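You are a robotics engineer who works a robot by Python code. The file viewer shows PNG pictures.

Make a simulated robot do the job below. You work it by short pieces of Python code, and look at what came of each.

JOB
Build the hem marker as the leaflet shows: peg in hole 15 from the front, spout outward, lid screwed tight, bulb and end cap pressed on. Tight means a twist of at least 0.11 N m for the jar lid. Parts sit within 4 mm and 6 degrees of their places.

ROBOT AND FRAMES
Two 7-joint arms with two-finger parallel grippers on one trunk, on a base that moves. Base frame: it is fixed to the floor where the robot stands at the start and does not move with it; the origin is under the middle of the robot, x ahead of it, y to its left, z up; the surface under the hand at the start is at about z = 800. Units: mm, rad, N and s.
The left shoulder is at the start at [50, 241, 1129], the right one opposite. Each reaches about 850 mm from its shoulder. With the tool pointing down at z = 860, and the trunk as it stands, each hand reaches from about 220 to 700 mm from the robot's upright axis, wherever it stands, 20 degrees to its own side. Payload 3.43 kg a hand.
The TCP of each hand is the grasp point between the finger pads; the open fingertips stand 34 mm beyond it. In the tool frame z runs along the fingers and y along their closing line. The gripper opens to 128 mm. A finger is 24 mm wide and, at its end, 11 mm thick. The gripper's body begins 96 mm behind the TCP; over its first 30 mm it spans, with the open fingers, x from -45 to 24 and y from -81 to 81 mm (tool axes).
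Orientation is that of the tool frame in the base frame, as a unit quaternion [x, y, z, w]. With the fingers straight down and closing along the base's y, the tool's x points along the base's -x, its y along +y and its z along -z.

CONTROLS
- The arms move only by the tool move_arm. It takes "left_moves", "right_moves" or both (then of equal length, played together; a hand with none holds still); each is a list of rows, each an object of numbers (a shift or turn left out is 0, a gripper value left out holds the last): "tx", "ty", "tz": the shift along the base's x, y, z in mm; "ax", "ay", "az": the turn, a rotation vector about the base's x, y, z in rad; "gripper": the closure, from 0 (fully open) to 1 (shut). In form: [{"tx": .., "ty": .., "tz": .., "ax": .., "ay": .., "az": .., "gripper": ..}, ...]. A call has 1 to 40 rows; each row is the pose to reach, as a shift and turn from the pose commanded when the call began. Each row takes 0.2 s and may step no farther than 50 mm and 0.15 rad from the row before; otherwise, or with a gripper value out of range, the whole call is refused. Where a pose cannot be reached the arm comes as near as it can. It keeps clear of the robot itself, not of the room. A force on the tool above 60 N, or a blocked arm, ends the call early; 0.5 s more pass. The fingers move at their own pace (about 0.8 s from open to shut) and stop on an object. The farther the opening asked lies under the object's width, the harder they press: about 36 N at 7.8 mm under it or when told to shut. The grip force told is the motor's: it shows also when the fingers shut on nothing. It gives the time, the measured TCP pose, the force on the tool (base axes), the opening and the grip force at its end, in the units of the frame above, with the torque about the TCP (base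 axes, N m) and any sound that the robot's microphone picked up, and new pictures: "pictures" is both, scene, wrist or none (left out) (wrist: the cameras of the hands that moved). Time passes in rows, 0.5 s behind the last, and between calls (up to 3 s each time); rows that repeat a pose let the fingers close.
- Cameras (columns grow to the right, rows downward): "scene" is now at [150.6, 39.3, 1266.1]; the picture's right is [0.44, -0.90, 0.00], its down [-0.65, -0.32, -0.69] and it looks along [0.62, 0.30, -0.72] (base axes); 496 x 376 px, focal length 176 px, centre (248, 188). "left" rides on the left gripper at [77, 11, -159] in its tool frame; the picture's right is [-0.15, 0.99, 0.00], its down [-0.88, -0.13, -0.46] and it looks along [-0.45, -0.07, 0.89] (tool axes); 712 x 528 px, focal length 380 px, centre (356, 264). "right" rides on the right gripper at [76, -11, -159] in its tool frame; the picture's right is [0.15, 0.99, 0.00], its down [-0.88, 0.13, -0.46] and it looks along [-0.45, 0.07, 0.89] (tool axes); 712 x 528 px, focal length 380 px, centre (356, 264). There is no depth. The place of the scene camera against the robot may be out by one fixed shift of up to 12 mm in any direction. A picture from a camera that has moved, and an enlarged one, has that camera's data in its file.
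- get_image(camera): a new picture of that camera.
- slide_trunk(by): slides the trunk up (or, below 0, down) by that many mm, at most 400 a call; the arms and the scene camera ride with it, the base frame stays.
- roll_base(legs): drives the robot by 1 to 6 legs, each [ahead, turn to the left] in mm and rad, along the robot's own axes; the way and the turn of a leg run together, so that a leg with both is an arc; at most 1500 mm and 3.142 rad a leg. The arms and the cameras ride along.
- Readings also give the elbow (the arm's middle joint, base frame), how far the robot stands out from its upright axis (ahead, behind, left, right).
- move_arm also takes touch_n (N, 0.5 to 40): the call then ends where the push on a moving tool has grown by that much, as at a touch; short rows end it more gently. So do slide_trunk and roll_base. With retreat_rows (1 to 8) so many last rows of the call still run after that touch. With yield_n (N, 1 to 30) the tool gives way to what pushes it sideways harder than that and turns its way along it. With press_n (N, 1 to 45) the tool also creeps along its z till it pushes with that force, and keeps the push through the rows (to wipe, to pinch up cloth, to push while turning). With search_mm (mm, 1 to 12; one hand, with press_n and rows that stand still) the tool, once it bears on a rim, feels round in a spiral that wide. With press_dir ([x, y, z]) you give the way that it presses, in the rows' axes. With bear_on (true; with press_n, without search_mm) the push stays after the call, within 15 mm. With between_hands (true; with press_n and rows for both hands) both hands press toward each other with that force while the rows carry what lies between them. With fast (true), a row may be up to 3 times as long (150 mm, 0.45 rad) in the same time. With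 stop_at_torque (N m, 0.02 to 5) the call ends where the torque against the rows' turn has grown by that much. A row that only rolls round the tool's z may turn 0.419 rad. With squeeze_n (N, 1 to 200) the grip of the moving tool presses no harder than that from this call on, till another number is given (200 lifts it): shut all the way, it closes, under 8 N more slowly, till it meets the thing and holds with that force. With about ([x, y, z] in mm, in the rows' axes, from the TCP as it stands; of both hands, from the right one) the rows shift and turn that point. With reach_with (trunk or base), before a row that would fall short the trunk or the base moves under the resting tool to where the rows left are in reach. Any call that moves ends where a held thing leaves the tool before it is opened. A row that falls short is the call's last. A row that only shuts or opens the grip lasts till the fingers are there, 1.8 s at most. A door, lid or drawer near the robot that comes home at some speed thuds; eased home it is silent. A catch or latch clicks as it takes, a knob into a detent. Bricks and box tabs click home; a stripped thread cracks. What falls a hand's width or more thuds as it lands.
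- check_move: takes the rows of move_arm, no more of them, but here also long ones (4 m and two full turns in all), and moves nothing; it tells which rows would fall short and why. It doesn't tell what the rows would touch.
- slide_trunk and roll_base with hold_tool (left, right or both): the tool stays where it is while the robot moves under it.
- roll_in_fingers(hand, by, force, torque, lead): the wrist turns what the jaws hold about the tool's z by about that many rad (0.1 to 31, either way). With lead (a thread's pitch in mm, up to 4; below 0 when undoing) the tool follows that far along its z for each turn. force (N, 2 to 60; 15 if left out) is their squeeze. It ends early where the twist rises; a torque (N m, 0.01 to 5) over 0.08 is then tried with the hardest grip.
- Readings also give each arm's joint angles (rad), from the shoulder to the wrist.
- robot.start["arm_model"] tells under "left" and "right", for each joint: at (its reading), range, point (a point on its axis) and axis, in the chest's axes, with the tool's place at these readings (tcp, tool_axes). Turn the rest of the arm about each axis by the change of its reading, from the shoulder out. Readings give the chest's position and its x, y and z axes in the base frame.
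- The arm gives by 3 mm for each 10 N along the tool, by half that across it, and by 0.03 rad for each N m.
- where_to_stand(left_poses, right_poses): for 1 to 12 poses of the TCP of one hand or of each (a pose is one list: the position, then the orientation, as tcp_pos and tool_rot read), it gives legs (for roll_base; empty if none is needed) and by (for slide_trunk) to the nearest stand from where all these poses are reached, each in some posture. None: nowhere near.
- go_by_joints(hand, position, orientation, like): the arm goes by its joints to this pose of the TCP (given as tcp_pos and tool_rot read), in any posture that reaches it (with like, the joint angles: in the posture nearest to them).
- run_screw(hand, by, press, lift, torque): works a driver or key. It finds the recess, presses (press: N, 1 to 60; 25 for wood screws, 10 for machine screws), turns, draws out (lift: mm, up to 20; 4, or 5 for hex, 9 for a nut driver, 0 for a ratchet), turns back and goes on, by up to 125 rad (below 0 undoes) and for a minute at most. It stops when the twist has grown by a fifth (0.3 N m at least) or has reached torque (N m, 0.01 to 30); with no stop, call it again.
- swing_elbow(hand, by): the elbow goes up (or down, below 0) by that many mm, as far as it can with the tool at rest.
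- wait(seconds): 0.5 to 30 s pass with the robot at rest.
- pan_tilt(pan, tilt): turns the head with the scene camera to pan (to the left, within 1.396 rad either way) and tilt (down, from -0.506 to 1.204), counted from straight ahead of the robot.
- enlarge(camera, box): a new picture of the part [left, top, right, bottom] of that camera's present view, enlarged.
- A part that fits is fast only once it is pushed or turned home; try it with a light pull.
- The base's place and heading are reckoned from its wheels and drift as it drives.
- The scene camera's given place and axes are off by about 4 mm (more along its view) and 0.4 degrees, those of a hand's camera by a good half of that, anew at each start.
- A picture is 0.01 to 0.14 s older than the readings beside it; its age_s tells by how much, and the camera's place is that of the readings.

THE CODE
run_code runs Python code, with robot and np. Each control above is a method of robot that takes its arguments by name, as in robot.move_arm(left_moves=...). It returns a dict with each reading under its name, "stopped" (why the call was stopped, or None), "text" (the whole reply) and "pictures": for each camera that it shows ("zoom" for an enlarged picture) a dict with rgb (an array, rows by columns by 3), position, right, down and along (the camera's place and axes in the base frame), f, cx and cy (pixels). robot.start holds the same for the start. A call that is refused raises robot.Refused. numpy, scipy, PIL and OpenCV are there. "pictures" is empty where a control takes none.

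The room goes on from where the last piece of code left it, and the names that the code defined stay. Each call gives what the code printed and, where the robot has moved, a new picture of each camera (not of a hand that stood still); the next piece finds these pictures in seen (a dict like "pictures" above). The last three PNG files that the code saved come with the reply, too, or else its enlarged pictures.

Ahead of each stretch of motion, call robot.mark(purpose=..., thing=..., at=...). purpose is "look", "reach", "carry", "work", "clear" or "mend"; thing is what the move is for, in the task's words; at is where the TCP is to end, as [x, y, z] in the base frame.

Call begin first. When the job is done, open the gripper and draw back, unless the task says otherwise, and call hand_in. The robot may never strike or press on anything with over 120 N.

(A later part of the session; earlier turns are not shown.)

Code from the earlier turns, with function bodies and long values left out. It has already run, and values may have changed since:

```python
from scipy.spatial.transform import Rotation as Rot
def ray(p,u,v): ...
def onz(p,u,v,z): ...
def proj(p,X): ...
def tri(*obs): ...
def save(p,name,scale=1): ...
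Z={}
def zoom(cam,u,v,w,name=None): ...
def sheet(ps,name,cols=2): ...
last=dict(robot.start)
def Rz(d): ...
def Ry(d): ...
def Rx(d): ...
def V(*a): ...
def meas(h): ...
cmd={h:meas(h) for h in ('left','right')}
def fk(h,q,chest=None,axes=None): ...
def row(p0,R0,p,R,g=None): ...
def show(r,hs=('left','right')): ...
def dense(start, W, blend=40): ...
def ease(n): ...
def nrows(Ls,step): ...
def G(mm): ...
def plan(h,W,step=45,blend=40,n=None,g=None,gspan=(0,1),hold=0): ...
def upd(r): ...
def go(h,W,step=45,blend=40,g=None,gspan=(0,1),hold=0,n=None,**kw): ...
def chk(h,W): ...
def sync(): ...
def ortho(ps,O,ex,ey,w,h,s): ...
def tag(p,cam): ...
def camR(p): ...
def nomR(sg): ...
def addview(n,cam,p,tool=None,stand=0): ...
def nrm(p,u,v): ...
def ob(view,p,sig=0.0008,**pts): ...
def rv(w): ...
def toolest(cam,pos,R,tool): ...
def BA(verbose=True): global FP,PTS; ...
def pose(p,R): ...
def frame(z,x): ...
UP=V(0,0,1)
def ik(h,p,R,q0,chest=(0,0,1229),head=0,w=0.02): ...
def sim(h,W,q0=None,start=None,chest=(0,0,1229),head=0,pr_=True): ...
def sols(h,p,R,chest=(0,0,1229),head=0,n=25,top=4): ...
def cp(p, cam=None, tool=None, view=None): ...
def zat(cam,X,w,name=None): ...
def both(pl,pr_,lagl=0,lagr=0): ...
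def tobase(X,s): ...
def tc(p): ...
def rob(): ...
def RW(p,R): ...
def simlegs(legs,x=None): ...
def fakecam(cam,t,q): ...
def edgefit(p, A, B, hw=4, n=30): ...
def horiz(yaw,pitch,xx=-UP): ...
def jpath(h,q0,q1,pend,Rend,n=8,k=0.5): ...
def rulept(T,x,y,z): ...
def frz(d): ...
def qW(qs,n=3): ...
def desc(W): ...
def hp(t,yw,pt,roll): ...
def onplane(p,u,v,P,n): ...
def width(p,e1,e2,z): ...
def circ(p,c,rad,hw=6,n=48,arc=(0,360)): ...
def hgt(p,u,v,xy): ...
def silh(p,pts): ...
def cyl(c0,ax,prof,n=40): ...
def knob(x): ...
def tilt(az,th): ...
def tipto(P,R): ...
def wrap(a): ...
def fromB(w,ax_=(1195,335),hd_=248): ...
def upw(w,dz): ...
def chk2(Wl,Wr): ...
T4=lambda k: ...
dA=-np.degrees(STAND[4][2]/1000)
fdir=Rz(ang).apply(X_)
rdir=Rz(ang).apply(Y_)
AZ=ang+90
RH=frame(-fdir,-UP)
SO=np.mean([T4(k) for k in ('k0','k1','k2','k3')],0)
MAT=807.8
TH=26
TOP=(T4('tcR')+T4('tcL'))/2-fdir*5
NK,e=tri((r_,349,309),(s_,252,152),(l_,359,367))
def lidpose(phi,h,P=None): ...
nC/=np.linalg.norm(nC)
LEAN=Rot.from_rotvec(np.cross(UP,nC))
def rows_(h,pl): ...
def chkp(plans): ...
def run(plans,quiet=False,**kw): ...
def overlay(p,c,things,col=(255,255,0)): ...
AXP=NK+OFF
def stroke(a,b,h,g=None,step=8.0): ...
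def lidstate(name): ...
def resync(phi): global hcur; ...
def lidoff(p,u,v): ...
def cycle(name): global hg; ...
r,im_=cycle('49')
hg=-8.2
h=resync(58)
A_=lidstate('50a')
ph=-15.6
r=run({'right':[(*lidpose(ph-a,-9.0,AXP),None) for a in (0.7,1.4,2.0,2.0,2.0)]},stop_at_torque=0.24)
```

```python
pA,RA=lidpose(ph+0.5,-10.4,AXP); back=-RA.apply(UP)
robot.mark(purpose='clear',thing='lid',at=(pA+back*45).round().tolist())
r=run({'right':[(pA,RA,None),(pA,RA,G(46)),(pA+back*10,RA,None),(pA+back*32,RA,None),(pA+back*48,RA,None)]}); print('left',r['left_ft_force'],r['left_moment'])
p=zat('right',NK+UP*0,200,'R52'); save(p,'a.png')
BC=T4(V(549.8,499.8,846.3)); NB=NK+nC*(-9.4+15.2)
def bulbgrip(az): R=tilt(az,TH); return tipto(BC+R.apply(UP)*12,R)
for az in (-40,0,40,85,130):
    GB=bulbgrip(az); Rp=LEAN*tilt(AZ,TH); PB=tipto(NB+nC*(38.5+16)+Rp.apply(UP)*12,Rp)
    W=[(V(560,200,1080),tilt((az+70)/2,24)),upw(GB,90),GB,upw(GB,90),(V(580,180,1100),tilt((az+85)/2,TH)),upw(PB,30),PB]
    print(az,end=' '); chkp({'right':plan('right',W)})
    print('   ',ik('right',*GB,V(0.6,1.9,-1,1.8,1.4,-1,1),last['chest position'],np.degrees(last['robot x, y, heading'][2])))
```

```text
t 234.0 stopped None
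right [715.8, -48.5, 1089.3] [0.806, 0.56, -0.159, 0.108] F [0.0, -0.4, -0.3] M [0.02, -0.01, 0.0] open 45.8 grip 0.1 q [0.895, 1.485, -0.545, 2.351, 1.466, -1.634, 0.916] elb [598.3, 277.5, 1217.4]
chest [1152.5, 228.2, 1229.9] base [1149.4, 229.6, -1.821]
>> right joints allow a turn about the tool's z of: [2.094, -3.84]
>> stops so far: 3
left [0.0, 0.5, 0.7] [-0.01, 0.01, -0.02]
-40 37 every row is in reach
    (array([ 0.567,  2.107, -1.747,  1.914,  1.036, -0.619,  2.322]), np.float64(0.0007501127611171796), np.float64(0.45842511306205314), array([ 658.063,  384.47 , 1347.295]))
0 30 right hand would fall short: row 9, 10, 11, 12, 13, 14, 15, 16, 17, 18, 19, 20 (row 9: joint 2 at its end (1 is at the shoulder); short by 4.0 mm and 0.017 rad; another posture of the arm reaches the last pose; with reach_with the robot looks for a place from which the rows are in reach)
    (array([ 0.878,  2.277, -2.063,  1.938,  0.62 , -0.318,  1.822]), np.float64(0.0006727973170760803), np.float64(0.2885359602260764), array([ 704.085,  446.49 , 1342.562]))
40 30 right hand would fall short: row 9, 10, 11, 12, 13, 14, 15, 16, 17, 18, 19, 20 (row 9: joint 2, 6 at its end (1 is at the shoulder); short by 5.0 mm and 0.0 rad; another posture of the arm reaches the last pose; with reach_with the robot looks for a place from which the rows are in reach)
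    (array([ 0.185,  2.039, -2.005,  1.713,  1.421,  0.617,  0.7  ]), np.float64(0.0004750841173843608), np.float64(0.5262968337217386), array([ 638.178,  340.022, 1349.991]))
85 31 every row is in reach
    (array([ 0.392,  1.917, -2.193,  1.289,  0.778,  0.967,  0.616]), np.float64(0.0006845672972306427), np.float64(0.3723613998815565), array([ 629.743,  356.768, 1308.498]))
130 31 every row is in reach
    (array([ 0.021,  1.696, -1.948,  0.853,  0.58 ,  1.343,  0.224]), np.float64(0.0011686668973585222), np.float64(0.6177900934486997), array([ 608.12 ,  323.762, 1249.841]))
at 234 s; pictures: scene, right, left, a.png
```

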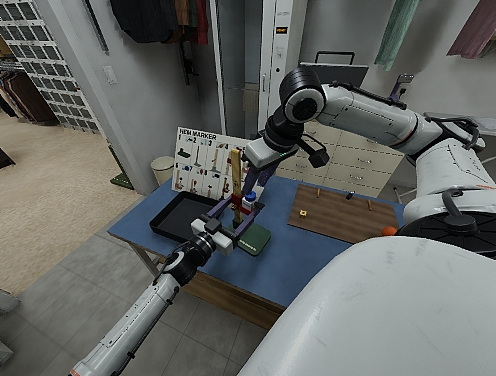

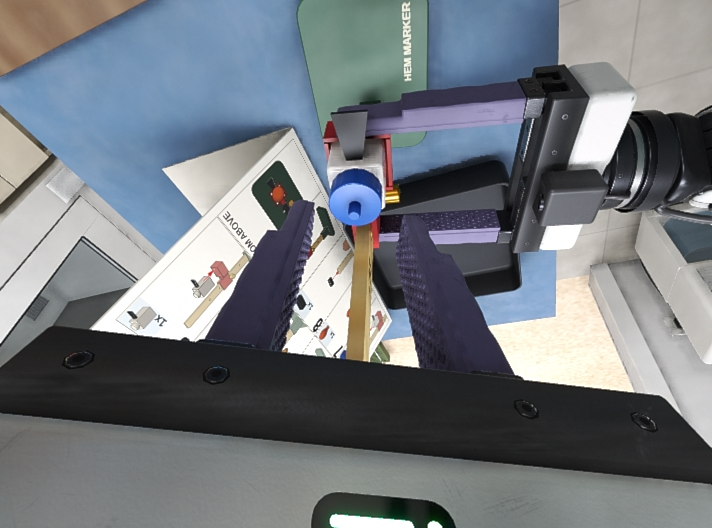

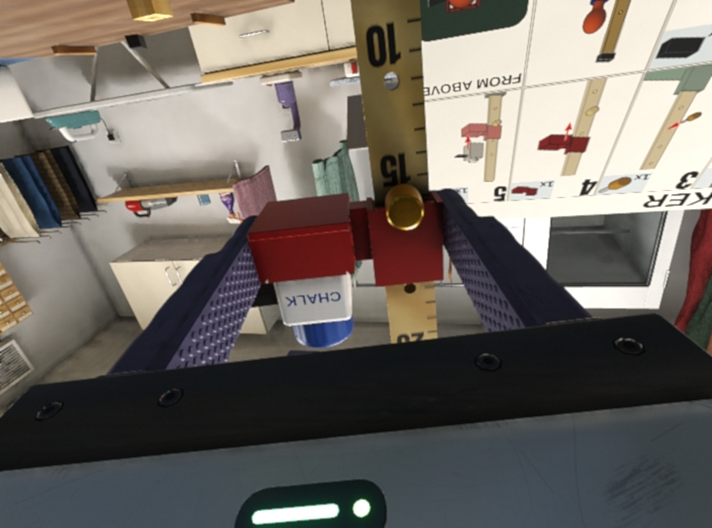

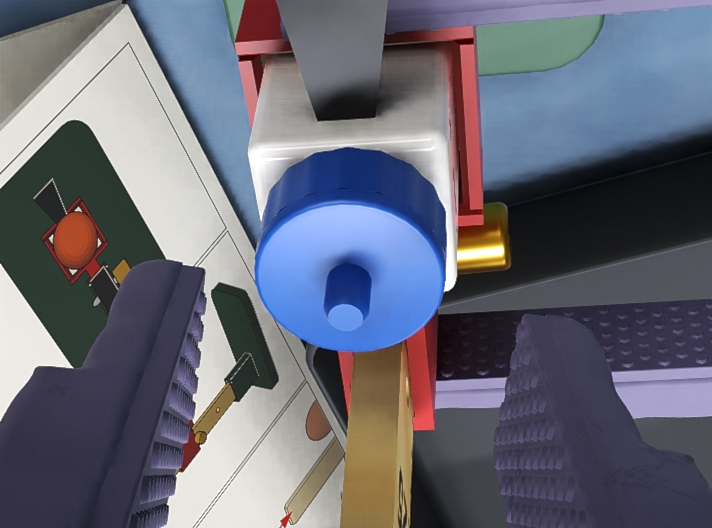

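```python
import inspect
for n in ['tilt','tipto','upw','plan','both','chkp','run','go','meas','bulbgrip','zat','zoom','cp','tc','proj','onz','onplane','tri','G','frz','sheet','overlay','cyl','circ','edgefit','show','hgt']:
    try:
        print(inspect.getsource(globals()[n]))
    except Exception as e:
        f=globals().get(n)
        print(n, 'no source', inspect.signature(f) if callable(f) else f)
print(cmd)
s=robot.get_image(camera='scene'); 
print(s['text'])
save(s['pictures']['scene']['rgb'],'s.png') if 'save' in globals() else None
```

```text
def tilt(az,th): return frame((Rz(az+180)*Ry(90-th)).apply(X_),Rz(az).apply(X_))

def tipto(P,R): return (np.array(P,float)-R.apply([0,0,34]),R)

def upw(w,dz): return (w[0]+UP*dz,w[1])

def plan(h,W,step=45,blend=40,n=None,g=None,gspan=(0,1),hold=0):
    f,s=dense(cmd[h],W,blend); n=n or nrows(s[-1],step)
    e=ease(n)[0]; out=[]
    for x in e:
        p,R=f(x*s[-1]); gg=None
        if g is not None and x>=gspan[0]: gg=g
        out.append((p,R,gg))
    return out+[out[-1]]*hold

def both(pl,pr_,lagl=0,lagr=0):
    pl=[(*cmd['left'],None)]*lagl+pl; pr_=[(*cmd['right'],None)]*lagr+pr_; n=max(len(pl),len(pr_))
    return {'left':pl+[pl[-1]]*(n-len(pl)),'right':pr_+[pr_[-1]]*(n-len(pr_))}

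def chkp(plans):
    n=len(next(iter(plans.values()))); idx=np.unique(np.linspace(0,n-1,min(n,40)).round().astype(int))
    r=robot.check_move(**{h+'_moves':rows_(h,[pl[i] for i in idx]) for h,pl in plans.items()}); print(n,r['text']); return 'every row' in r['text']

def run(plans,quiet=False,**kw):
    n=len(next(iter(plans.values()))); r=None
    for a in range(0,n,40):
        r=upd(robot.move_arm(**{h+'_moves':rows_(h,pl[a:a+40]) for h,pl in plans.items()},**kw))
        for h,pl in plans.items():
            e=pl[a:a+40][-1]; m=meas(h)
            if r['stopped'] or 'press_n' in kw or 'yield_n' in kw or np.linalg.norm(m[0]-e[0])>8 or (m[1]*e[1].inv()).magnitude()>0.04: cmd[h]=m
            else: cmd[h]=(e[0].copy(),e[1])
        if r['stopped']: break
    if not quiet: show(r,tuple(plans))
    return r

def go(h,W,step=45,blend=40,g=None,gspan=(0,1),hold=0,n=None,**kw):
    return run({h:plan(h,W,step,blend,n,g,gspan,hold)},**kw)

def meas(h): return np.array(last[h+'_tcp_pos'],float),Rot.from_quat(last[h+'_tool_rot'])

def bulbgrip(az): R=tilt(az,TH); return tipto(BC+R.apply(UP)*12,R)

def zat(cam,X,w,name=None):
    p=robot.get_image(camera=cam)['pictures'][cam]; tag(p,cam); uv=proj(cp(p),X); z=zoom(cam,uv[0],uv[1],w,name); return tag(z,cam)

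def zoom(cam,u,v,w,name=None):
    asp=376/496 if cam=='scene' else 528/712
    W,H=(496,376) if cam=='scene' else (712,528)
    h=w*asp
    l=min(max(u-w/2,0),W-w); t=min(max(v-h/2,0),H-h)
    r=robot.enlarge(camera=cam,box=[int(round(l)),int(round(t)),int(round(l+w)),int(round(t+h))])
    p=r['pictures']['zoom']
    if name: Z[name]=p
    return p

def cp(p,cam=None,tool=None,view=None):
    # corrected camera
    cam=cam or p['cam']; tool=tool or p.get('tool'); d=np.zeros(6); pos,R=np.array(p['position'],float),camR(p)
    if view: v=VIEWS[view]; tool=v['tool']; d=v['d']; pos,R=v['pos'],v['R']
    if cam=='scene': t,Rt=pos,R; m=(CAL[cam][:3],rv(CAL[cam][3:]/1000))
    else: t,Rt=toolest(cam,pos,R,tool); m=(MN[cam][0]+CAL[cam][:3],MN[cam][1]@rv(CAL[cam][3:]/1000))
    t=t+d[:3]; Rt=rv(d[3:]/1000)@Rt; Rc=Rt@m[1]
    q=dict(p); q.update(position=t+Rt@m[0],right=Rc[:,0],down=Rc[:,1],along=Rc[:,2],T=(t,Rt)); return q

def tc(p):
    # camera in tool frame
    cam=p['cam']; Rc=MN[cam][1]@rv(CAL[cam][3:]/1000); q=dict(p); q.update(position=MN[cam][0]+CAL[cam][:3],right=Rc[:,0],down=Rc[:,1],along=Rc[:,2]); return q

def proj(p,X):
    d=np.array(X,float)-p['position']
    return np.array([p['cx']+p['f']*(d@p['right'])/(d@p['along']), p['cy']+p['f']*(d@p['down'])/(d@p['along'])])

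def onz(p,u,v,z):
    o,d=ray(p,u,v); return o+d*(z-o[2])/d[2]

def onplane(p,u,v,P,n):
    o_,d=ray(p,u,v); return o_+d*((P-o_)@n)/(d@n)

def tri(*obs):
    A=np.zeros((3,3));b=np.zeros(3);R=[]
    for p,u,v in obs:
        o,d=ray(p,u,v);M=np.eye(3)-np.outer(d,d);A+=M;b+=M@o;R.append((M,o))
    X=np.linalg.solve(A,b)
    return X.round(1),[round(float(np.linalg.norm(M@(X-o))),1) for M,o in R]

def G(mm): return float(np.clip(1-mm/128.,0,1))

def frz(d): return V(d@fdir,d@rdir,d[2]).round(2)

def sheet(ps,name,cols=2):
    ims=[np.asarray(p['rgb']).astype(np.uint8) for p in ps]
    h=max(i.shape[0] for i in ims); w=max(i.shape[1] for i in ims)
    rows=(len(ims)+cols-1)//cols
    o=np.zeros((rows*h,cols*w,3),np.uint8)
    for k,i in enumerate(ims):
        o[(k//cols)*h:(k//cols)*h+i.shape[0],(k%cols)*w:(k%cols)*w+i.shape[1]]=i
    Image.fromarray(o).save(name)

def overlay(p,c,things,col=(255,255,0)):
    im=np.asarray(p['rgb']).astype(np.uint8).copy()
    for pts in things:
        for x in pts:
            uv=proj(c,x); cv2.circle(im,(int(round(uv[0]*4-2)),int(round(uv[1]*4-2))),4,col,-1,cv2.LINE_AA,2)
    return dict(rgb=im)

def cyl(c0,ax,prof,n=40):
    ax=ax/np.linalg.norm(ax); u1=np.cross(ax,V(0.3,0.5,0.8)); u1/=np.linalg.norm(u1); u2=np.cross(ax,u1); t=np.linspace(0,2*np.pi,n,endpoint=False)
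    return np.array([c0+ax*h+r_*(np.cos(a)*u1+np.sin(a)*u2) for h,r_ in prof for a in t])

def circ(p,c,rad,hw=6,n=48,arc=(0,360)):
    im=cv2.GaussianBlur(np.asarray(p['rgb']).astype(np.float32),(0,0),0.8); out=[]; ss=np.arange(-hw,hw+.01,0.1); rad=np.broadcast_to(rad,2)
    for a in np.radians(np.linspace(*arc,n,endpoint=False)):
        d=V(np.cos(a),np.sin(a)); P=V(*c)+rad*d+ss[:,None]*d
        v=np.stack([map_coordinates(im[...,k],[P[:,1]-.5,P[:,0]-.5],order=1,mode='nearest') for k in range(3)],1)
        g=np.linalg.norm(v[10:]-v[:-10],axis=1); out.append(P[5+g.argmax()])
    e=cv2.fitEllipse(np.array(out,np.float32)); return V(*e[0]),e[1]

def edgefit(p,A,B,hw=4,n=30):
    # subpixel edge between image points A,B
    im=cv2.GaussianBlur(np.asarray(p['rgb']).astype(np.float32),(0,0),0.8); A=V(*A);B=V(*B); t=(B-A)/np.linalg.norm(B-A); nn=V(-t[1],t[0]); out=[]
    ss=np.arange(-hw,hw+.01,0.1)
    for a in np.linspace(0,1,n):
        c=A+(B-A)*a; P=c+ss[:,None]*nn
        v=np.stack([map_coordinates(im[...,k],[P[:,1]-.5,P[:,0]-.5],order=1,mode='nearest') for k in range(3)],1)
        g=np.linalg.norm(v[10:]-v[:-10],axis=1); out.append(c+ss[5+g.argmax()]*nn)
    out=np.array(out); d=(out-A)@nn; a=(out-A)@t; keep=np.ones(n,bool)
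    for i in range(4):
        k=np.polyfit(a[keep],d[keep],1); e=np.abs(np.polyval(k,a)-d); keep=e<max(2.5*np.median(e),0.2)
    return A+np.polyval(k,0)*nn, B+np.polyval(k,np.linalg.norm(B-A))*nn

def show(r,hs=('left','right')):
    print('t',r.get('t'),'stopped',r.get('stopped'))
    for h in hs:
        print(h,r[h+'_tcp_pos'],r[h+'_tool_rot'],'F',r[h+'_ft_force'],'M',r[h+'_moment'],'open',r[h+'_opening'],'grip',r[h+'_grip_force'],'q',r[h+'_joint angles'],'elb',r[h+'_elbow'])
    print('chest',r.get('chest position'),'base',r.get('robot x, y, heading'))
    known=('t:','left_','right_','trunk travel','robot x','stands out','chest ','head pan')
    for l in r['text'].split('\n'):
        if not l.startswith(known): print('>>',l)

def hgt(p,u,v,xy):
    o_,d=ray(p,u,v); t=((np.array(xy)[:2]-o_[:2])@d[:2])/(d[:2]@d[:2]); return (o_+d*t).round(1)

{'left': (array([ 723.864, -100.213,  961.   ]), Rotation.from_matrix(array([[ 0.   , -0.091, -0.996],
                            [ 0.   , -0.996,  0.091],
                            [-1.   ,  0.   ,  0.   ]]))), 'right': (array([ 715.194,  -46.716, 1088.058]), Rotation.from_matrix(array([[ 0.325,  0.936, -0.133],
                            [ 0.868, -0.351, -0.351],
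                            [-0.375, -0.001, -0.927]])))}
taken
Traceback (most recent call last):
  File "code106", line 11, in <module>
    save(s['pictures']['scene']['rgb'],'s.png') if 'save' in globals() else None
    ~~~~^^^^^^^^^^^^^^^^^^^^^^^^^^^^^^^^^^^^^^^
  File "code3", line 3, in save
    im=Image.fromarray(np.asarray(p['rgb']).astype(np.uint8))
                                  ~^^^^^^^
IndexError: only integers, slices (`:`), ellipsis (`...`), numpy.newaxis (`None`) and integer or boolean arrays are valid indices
at 234 s; pictures: none, as the robot has not moved
```

```python
ps=robot.get_image(camera='scene')['pictures']['scene']; tag(ps,'scene')
pl_=robot.get_image(camera='left')['pictures']['left']; tag(pl_,'left')
pr_=robot.get_image(camera='right')['pictures']['right']; tag(pr_,'right')
CAP=T4(V(351.8,382.8,MAT))
print(BC,CAP,NB,TOP)
zb=zat('scene',BC,83,'bulb_s'); zc=zat('scene',CAP,83,'cap_s')
zs=zoom('scene',248,188,496)
sheet([zs,pl_,pr_],'a.png'); sheet([zb,zc],'b.png')
print(last['text'])
print(ps['position'],ps['along'])
```

```text
[471.298 367.866 846.3  ] [288.745 227.982 807.8  ] [ 705.377  -74.997 1022.096] [ 699.575 -126.614 1153.2  ]
t: 234.0
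left_tcp_pos: [722.7, -101.4, 965.0]
left_tool_rot: [-0.705, 0.034, 0.708, 0.032]
left_ft_force: [0.0, 0.5, 0.7]
left_moment: [-0.01, 0.01, -0.02]
left_opening: 89.2
left_grip_force: 9.6
left_joint angles: [0.785, -0.166, -1.379, 1.049, -0.283, 0.257, 1.011]
left_elbow: [1249.0, -73.7, 1017.7]
right_tcp_pos: [715.8, -48.5, 1089.3]
right_tool_rot: [0.806, 0.56, -0.159, 0.108]
right_ft_force: [0.0, -0.4, -0.3]
right_moment: [0.02, -0.01, 0.0]
right_opening: 45.8
right_grip_force: 0.1
right_joint angles: [0.895, 1.485, -0.545, 2.351, 1.466, -1.634, 0.916]
right_elbow: [598.3, 277.5, 1217.4]
right joints allow a turn about the tool's z of: [2.094, -3.84]
trunk travel left (down, up): [-401.0, 0.0]
robot x, y, heading: [1149.4, 229.6, -1.821]
stands out: [486.0, 280.0, 299.0, 614.0]
chest position: [1152.5, 228.2, 1229.9]
chest axes: [[-0.2494, -0.9684, 0.0], [0.9684, -0.2494, 0.0], [0.0, 0.0, 1.0]]
head pan, tilt: [-0.801, 0.702]
stops so far: 3
[1051.8  113.3 1375.9] [-0.664 -0.378 -0.645]
at 234 s; pictures: a.png, b.png
```

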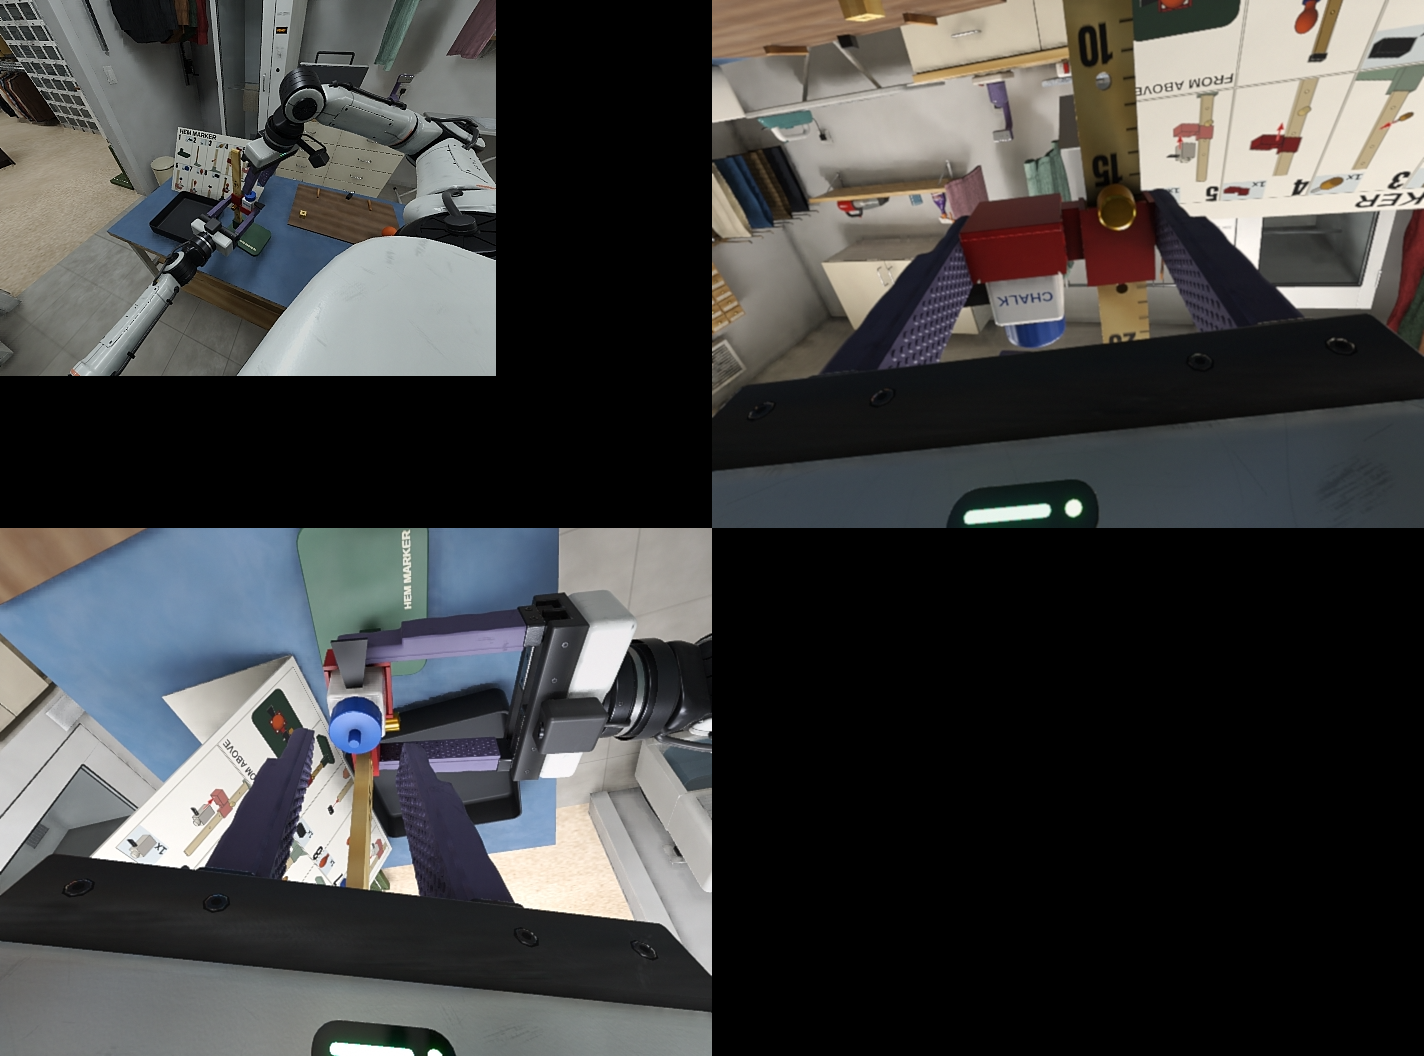

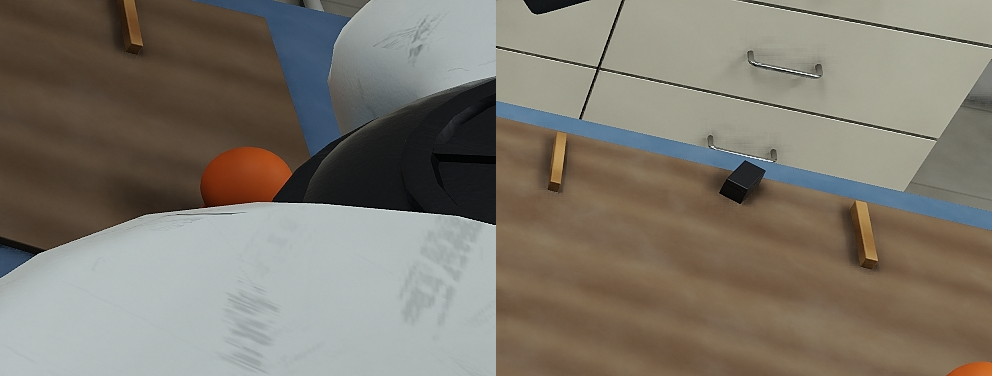

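```python
GB=bulbgrip(-40)
OBS=(V(SO[0],SO[1],1100)+fdir*160+rdir*15,RH)
L0=cmd['left']
WL=[(L0[0]+fdir*95+UP*3,RH),OBS]
HB=(GB[0]-GB[1].apply(UP)*70,GB[1])
WR=[(V(560,200,1080),tilt(15,24)),(HB[0]+UP*30,HB[1]),HB]
pl=plan('left',WL,step=35,blend=25); pr=plan('right',WR,step=42,blend=60,g=G(66),gspan=(0.2,1))
P=both(pl,pr)
print(len(pl),len(pr),HB)
ok=chkp(P)
if ok:
    robot.mark(purpose='clear',thing='slider',at=OBS[0].round(0).tolist())
    run({'left':[(*L0,G(112))]},quiet=True,squeeze_n=200)
    print(last['left_opening'],last['left_ft_force'])
    if last['left_opening']>105:
        robot.mark(purpose='reach',thing='bulb',at=HB[0].round(0).tolist())
        r=run(P)
        a=zat('right',BC,200,'b1'); b=zat('scene',BC,83,'b2'); c=zat('left',NB,200,'n1'); d=zat('scene',NB,83,'n2')
        sheet([a,b,c,d],'a.png')
```

```text
9 18 (array([502.193, 341.943, 928.989]), Rotation.from_matrix(array([[ 0.689, -0.643, -0.336],
                            [-0.578, -0.766,  0.282],
                            [-0.438, -0.   , -0.899]])))
18 every row is in reach
112.0 [1.3, 0.4, 0.4]
t 239.4 stopped None
left [859.3, -124.4, 1106.9] [-0.705, 0.035, 0.708, 0.033] F [-0.8, 0.0, -0.1] M [-0.03, -0.02, 0.01] open 112.0 grip 0.1 q [1.152, 0.365, -1.504, 1.826, -0.08, -0.033, 1.248] elb [1392.4, -166.4, 1113.0]
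right [501.9, 342.5, 929.5] [0.915, -0.332, -0.213, -0.079] F [-0.5, 0.0, 1.2] M [-0.01, 0.02, 0.01] open 65.7 grip 0.1 q [1.23, 2.358, -1.805, 2.101, 1.054, -1.173, 1.962] elb [729.9, 487.8, 1291.2]
chest [1152.5, 228.3, 1229.6] base [1149.4, 229.6, -1.821]
>> left joints allow a turn about the tool's z of: [6.109, -3.665]
>> right joints allow a turn about the tool's z of: [1.396, -6.283]
>> stops so far: 3
at 239 s; pictures: scene, right, left, a.png
```

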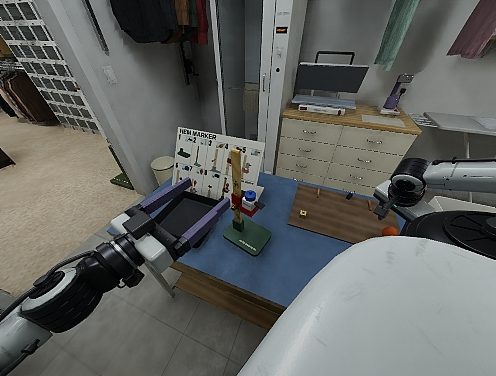

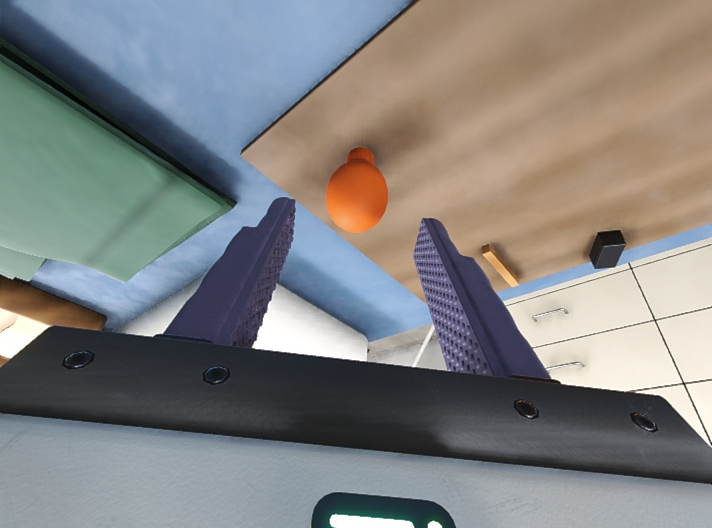

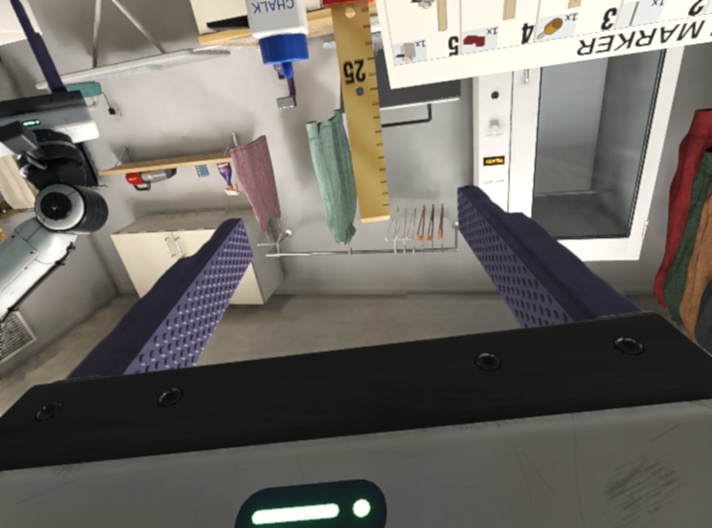

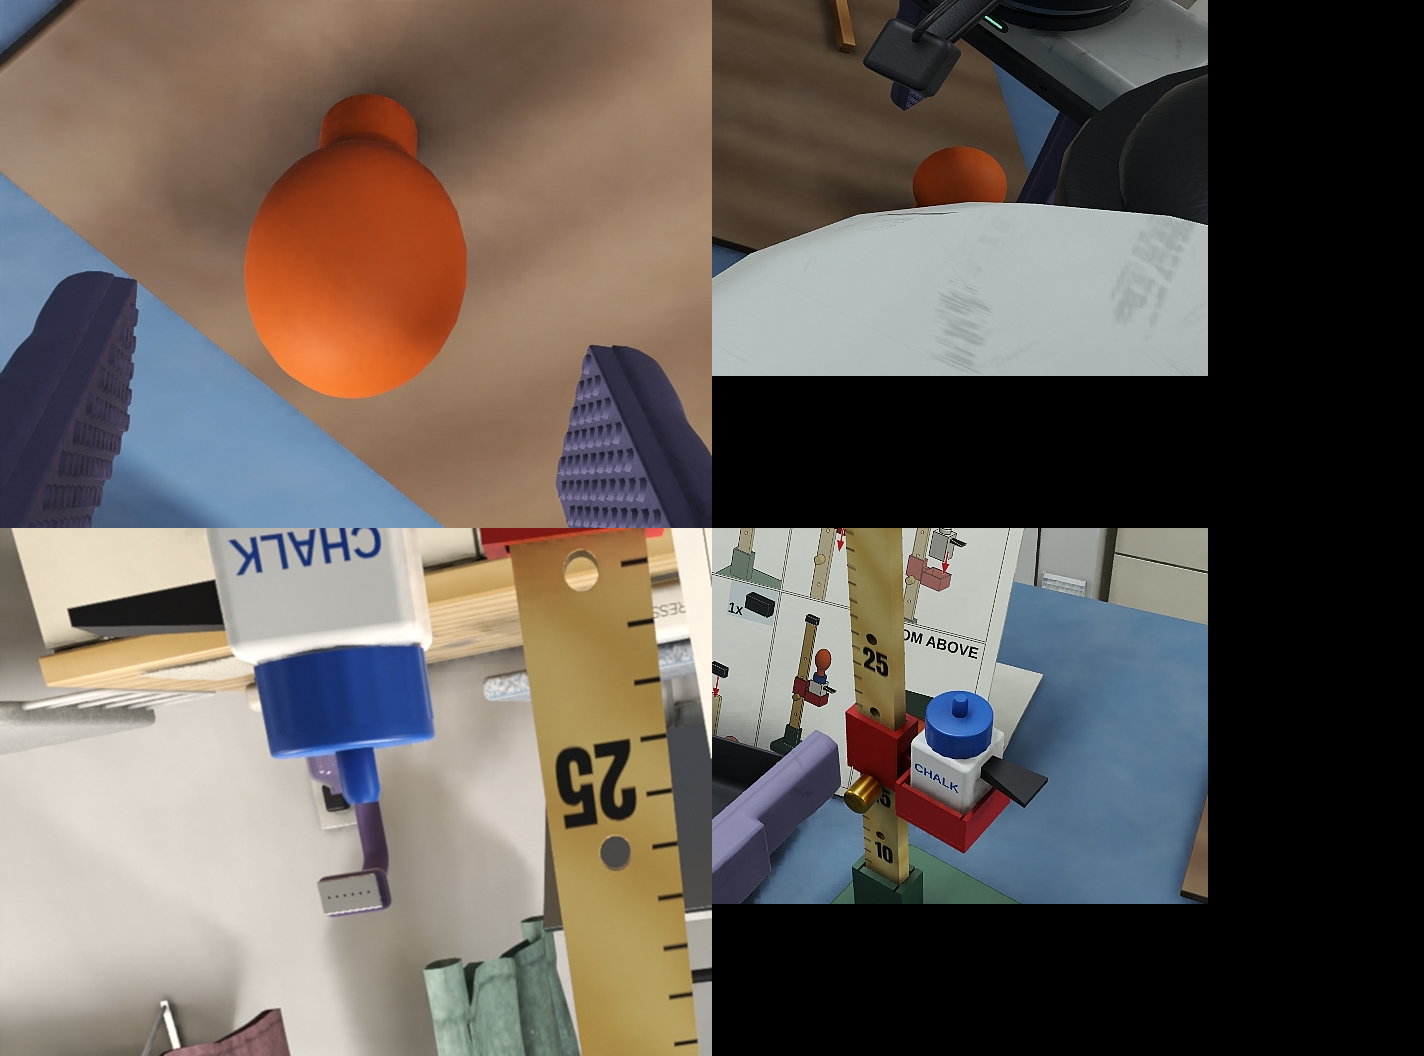

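```python
a=Z['b1']; ca=cp(a)
B0=BC-UP*38.5
def bulbprof():
    pr=[(0,10),(12,10)]
    for h in [20,26,32,38.5,45,52,58,62]:
        pr.append((h,21*np.sqrt(max(0,1-((h-38.5)/26.5)**2))))
    return pr
o1=overlay(a,ca,[cyl(B0,UP,bulbprof())])
cen,ax=circ(a,(356,270),(110,128),hw=8,n=48,arc=(-50,230)); print(cen,ax)
Bm=onz(ca,*cen,BC[2]); print('bulb',Bm,Bm-BC)
c=Z['n1']; d=Z['n2']
lid=cyl(NB,nC,[(0,14),(-16,14),(0,4),(11.3,3.2)])
o3=overlay(c,cp(c),[lid]); o4=overlay(d,cp(d),[lid])
e=zat('right',CAP+UP*8,119,'c1')
azc=-25+dA
def box(C,az,L,W,H,n=12):
    u=Rz(az).apply(V(1,0,0)); w=Rz(az).apply(V(0,1,0)); pts=[]
    cs=[C+u*sx*L/2+w*sy*W/2 for sx,sy in [(-1,-1),(1,-1),(1,1),(-1,1)]]
    for i in range(4):
        for t in np.linspace(0,1,n):
            q=cs[i]+(cs[(i+1)%4]-cs[i])*t; pts+= [q,q+UP*H,cs[i]+UP*H*t]
    return np.array(pts)
o2=overlay(e,cp(e),[box(CAP,azc,32.6,16.4,15)])
sheet([o1,o2,o3,o4],'a.png')
```

```text
[355.714 269.276] (221.84384155273438, 258.33404541015625)
bulb [469.867 368.529 846.3  ] [-1.431  0.662  0.   ]
at 239 s; pictures: a.png
```

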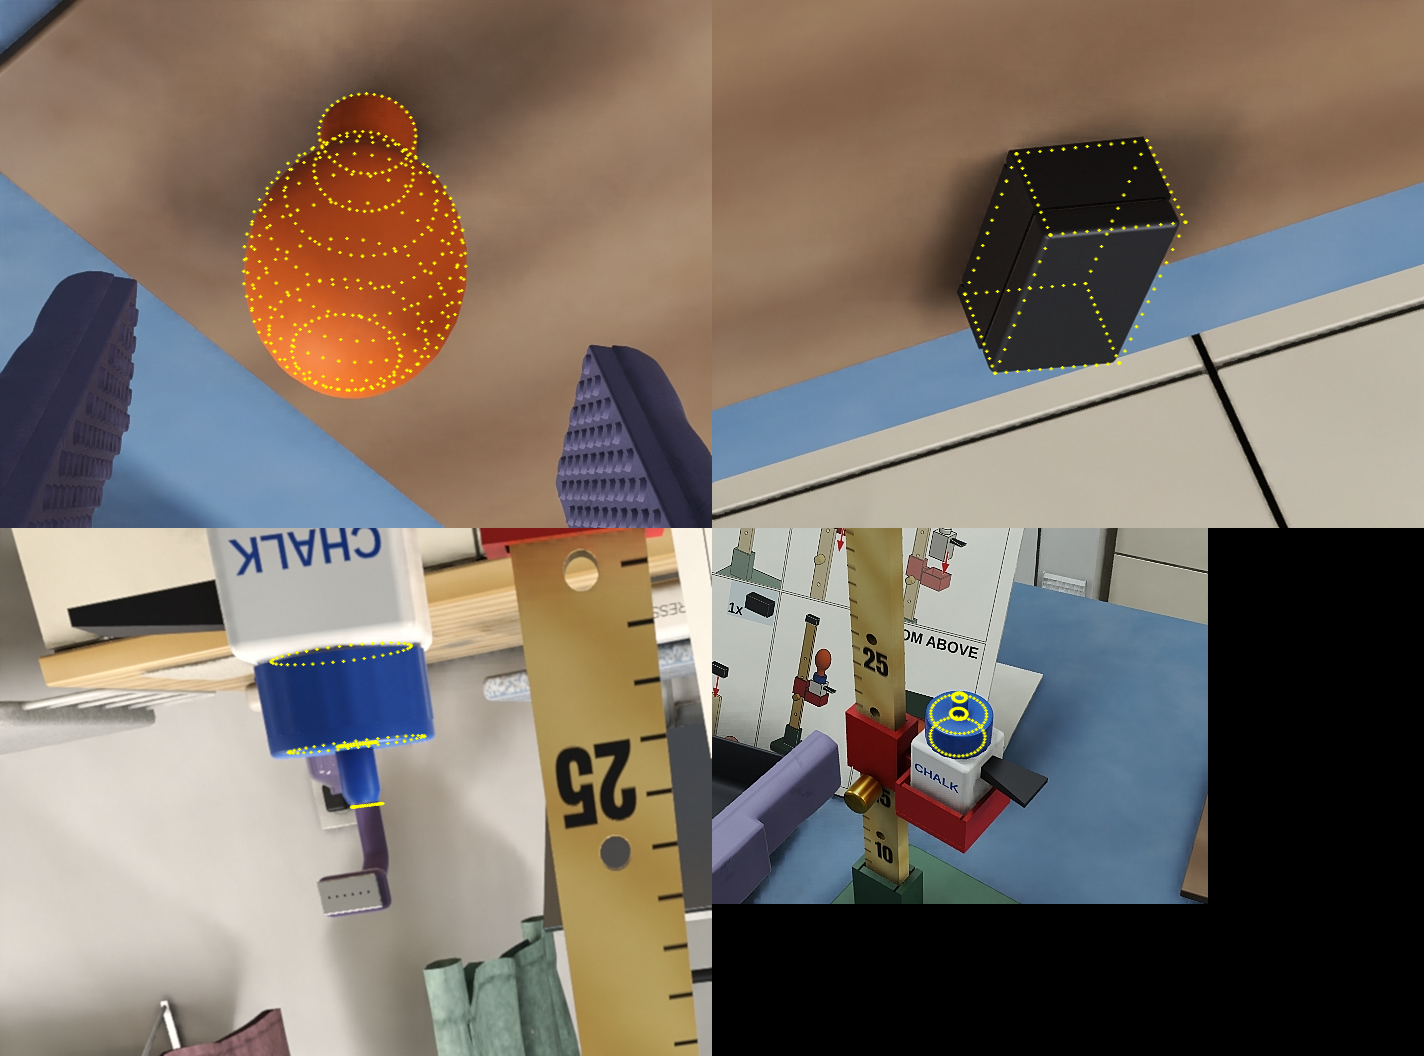

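```python
robot.mark(purpose='reach',thing='bulb',at=GB[0].round(0).tolist())
print('T est',ca['T'][0],'cmd',cmd['right'][0])
r=go('right',[GB],step=25)
a=zat('right',BC,200,'b3'); ca=cp(a)
t,Rt=ca['T']; print('T est',t,'want',GB[0]); print('bulb in tool',Rt.T@(BC-t))
b=zat('scene',BC,83,'b4')
sheet([overlay(a,ca,[cyl(B0,UP,bulbprof())]),b],'a.png')
```

```text
T est [501.331 342.224 929.69 ] cmd [502.193 341.943 928.989]
t 240.6 stopped None
right [479.1, 359.9, 868.7] [0.916, -0.332, -0.213, -0.079] F [0.5, -0.4, 0.1] M [-0.01, 0.02, -0.01] open 65.7 grip 0.0 q [1.276, 2.248, -2.014, 1.927, 0.967, -1.002, 2.0] elb [704.6, 472.2, 1271.9]
chest [1152.5, 228.2, 1229.6] base [1149.4, 229.6, -1.821]
>> right joints allow a turn about the tool's z of: [1.396, -6.283]
>> stops so far: 3
T est [479.004 359.921 868.653] want [478.686 361.667 866.073]
bulb in tool [ 0.029 -1.094 24.919]
at 241 s; pictures: scene, right, a.png
```

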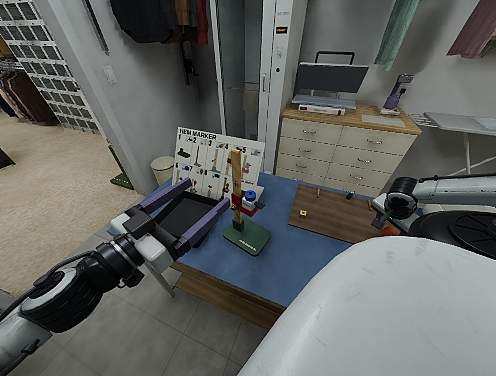

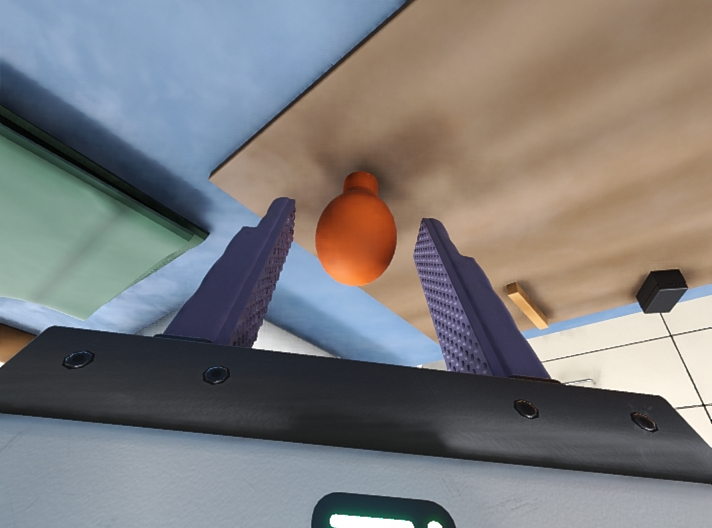

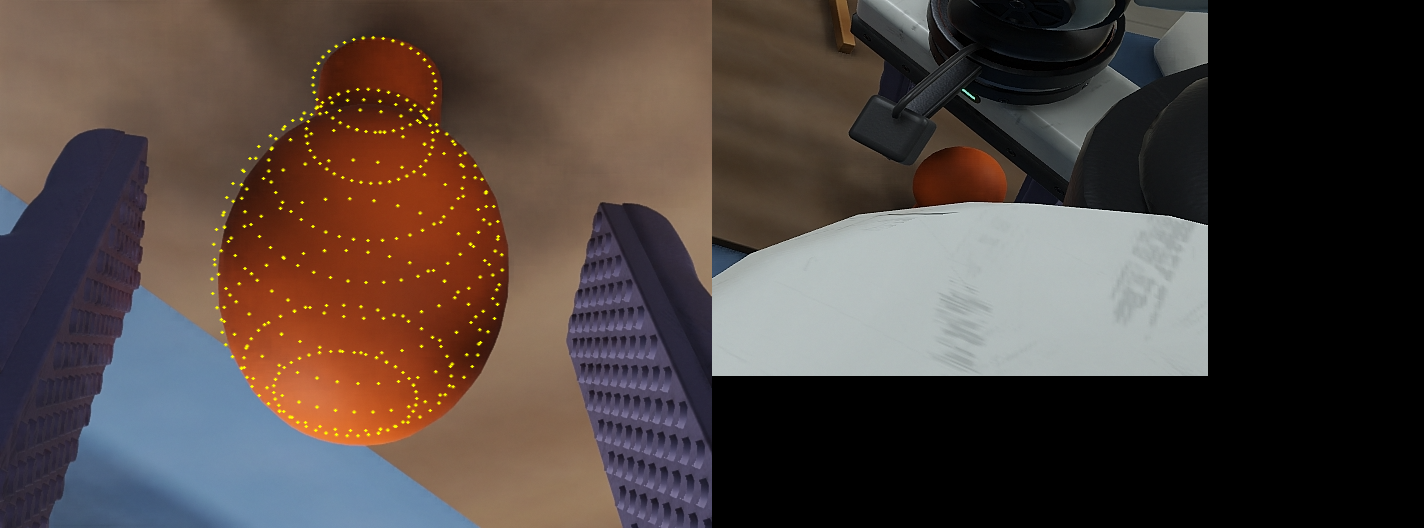

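```python
G2=(GB[0]+GB[1].apply(UP)*3,GB[1])
robot.mark(purpose='reach',thing='bulb',at=G2[0].round(0).tolist())
r=run({'right':[(*G2,G(50)),(*G2,1.0)]},squeeze_n=34)
a=zat('right',BC,200,'b5'); ca=cp(a)
t,Rt=ca['T']; print('T est',t); print('bulb in tool',Rt.T@(BC-t))
b=zat('scene',BC,83,'b6')
sheet([overlay(a,ca,[cyl(B0,UP,bulbprof())]),b,a],'a.png')
```

```text
t 241.4 stopped None
right [477.5, 361.2, 865.7] [0.916, -0.333, -0.211, -0.077] F [0.5, 0.8, 1.9] M [0.06, 0.04, -0.04] open 39.5 grip 36.3 q [1.278, 2.244, -2.023, 1.918, 0.967, -0.991, 2.0] elb [704.6, 470.9, 1273.4]
chest [1152.8, 228.2, 1229.6] base [1149.4, 229.6, -1.821]
>> right joints allow a turn about the tool's z of: [1.396, -6.283]
>> stops so far: 3
T est [477.958 360.986 865.739]
bulb in tool [-0.03  -1.001 21.646]
at 241 s; pictures: scene, right, left, a.png
```

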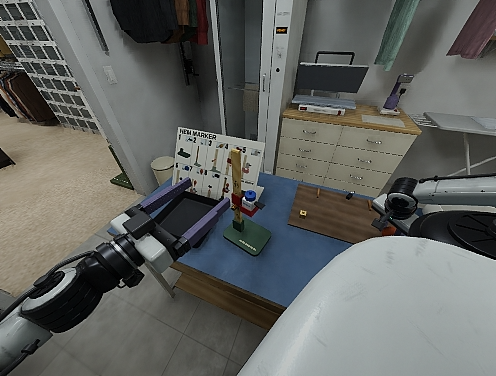

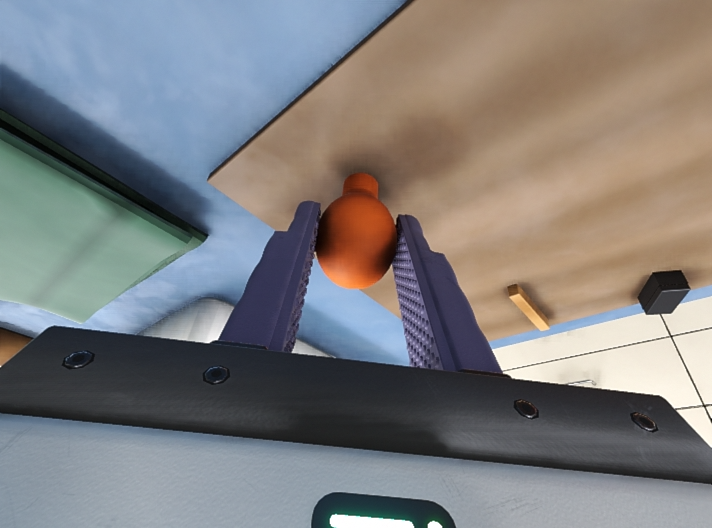

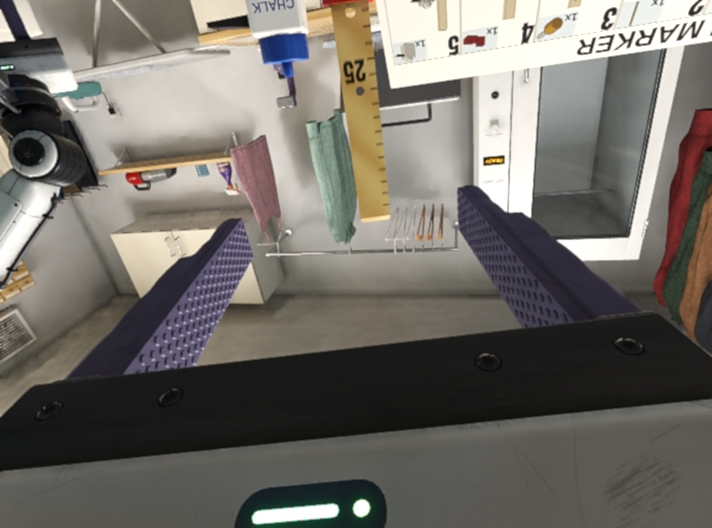

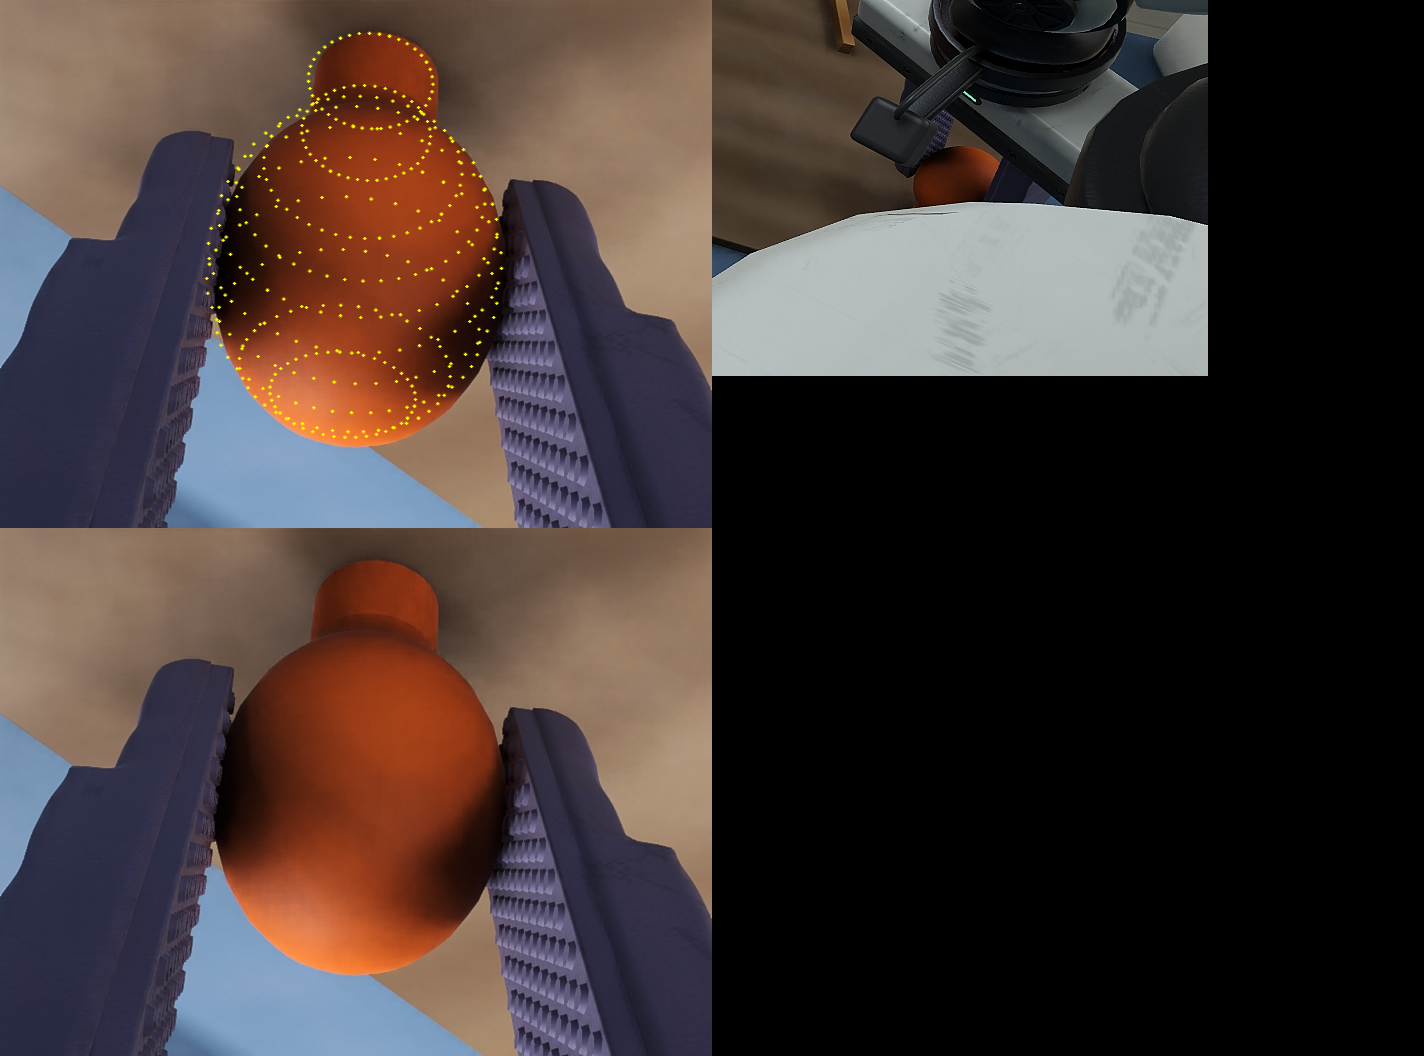

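```python
bax=Rt.T@UP; bcT=V(0,-0.3,21.6); bbT=bcT-bax*38.5
print('axis in tool',bax,'bottom',bbT)
nt,res=tri((cp(Z['n1']),364,276),(cp(Z['n2']),960.5-712,698-528)); print('nipple top',nt,res,frz(nt-(NB+nC*11.3)))
Rp=LEAN*tilt(AZ,TH)
# correct for the bulb axis in the hand
w=np.cross(Rp.apply(bax),nC); Rp=Rot.from_rotvec(w)*Rp; print('axis corr',w)
NB2=NB+rdir*0.6
def bulbat(h,off=V(0,0,0)): return (NB2+nC*h+off-Rp.apply(bbT),Rp)
H=bulbat(11.3+7)
W=[upw(cmd['right'],110),(V(590,170,1110),tilt(30,TH)),(bulbat(55)[0]+rdir*10,Rp),H]
pr=plan('right',W,step=42,blend=35)
print(H[0])
if chkp({'right':pr}):
    robot.mark(purpose='carry',thing='bulb',at=H[0].round(0).tolist())
    r=run({'right':pr})
    X=NB+nC*14
    a=zat('right',X,130,'p1'); b=zat('left',X+UP*15,160,'p2'); c=zat('scene',X,83,'p3')
    sheet([a,b,c],'a.png')
```

```text
axis in tool [-0.439 -0.    -0.899] bottom [16.891 -0.298 56.197]
nipple top [ 705.5  -74.  1033.1] [0.1, 0.1] [-0.08  0.6  -0.29]
axis corr [-0.  0.  0.]
[ 707.594  -62.334 1097.909]
23 every row is in reach
t 246.4 stopped None
right [706.4, -64.4, 1100.3] [0.714, 0.657, -0.182, 0.159] F [0.7, 1.1, -0.8] M [0.01, -0.03, -0.01] open 39.5 grip 35.7 q [1.286, 1.63, -0.977, 2.314, 1.536, -1.37, 0.543] elb [604.0, 315.4, 1239.6]
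chest [1152.5, 228.2, 1229.8] base [1149.4, 229.6, -1.821]
>> right joints allow a turn about the tool's z of: [2.443, -3.491]
>> stops so far: 3
at 246 s; pictures: scene, right, left, a.png
```

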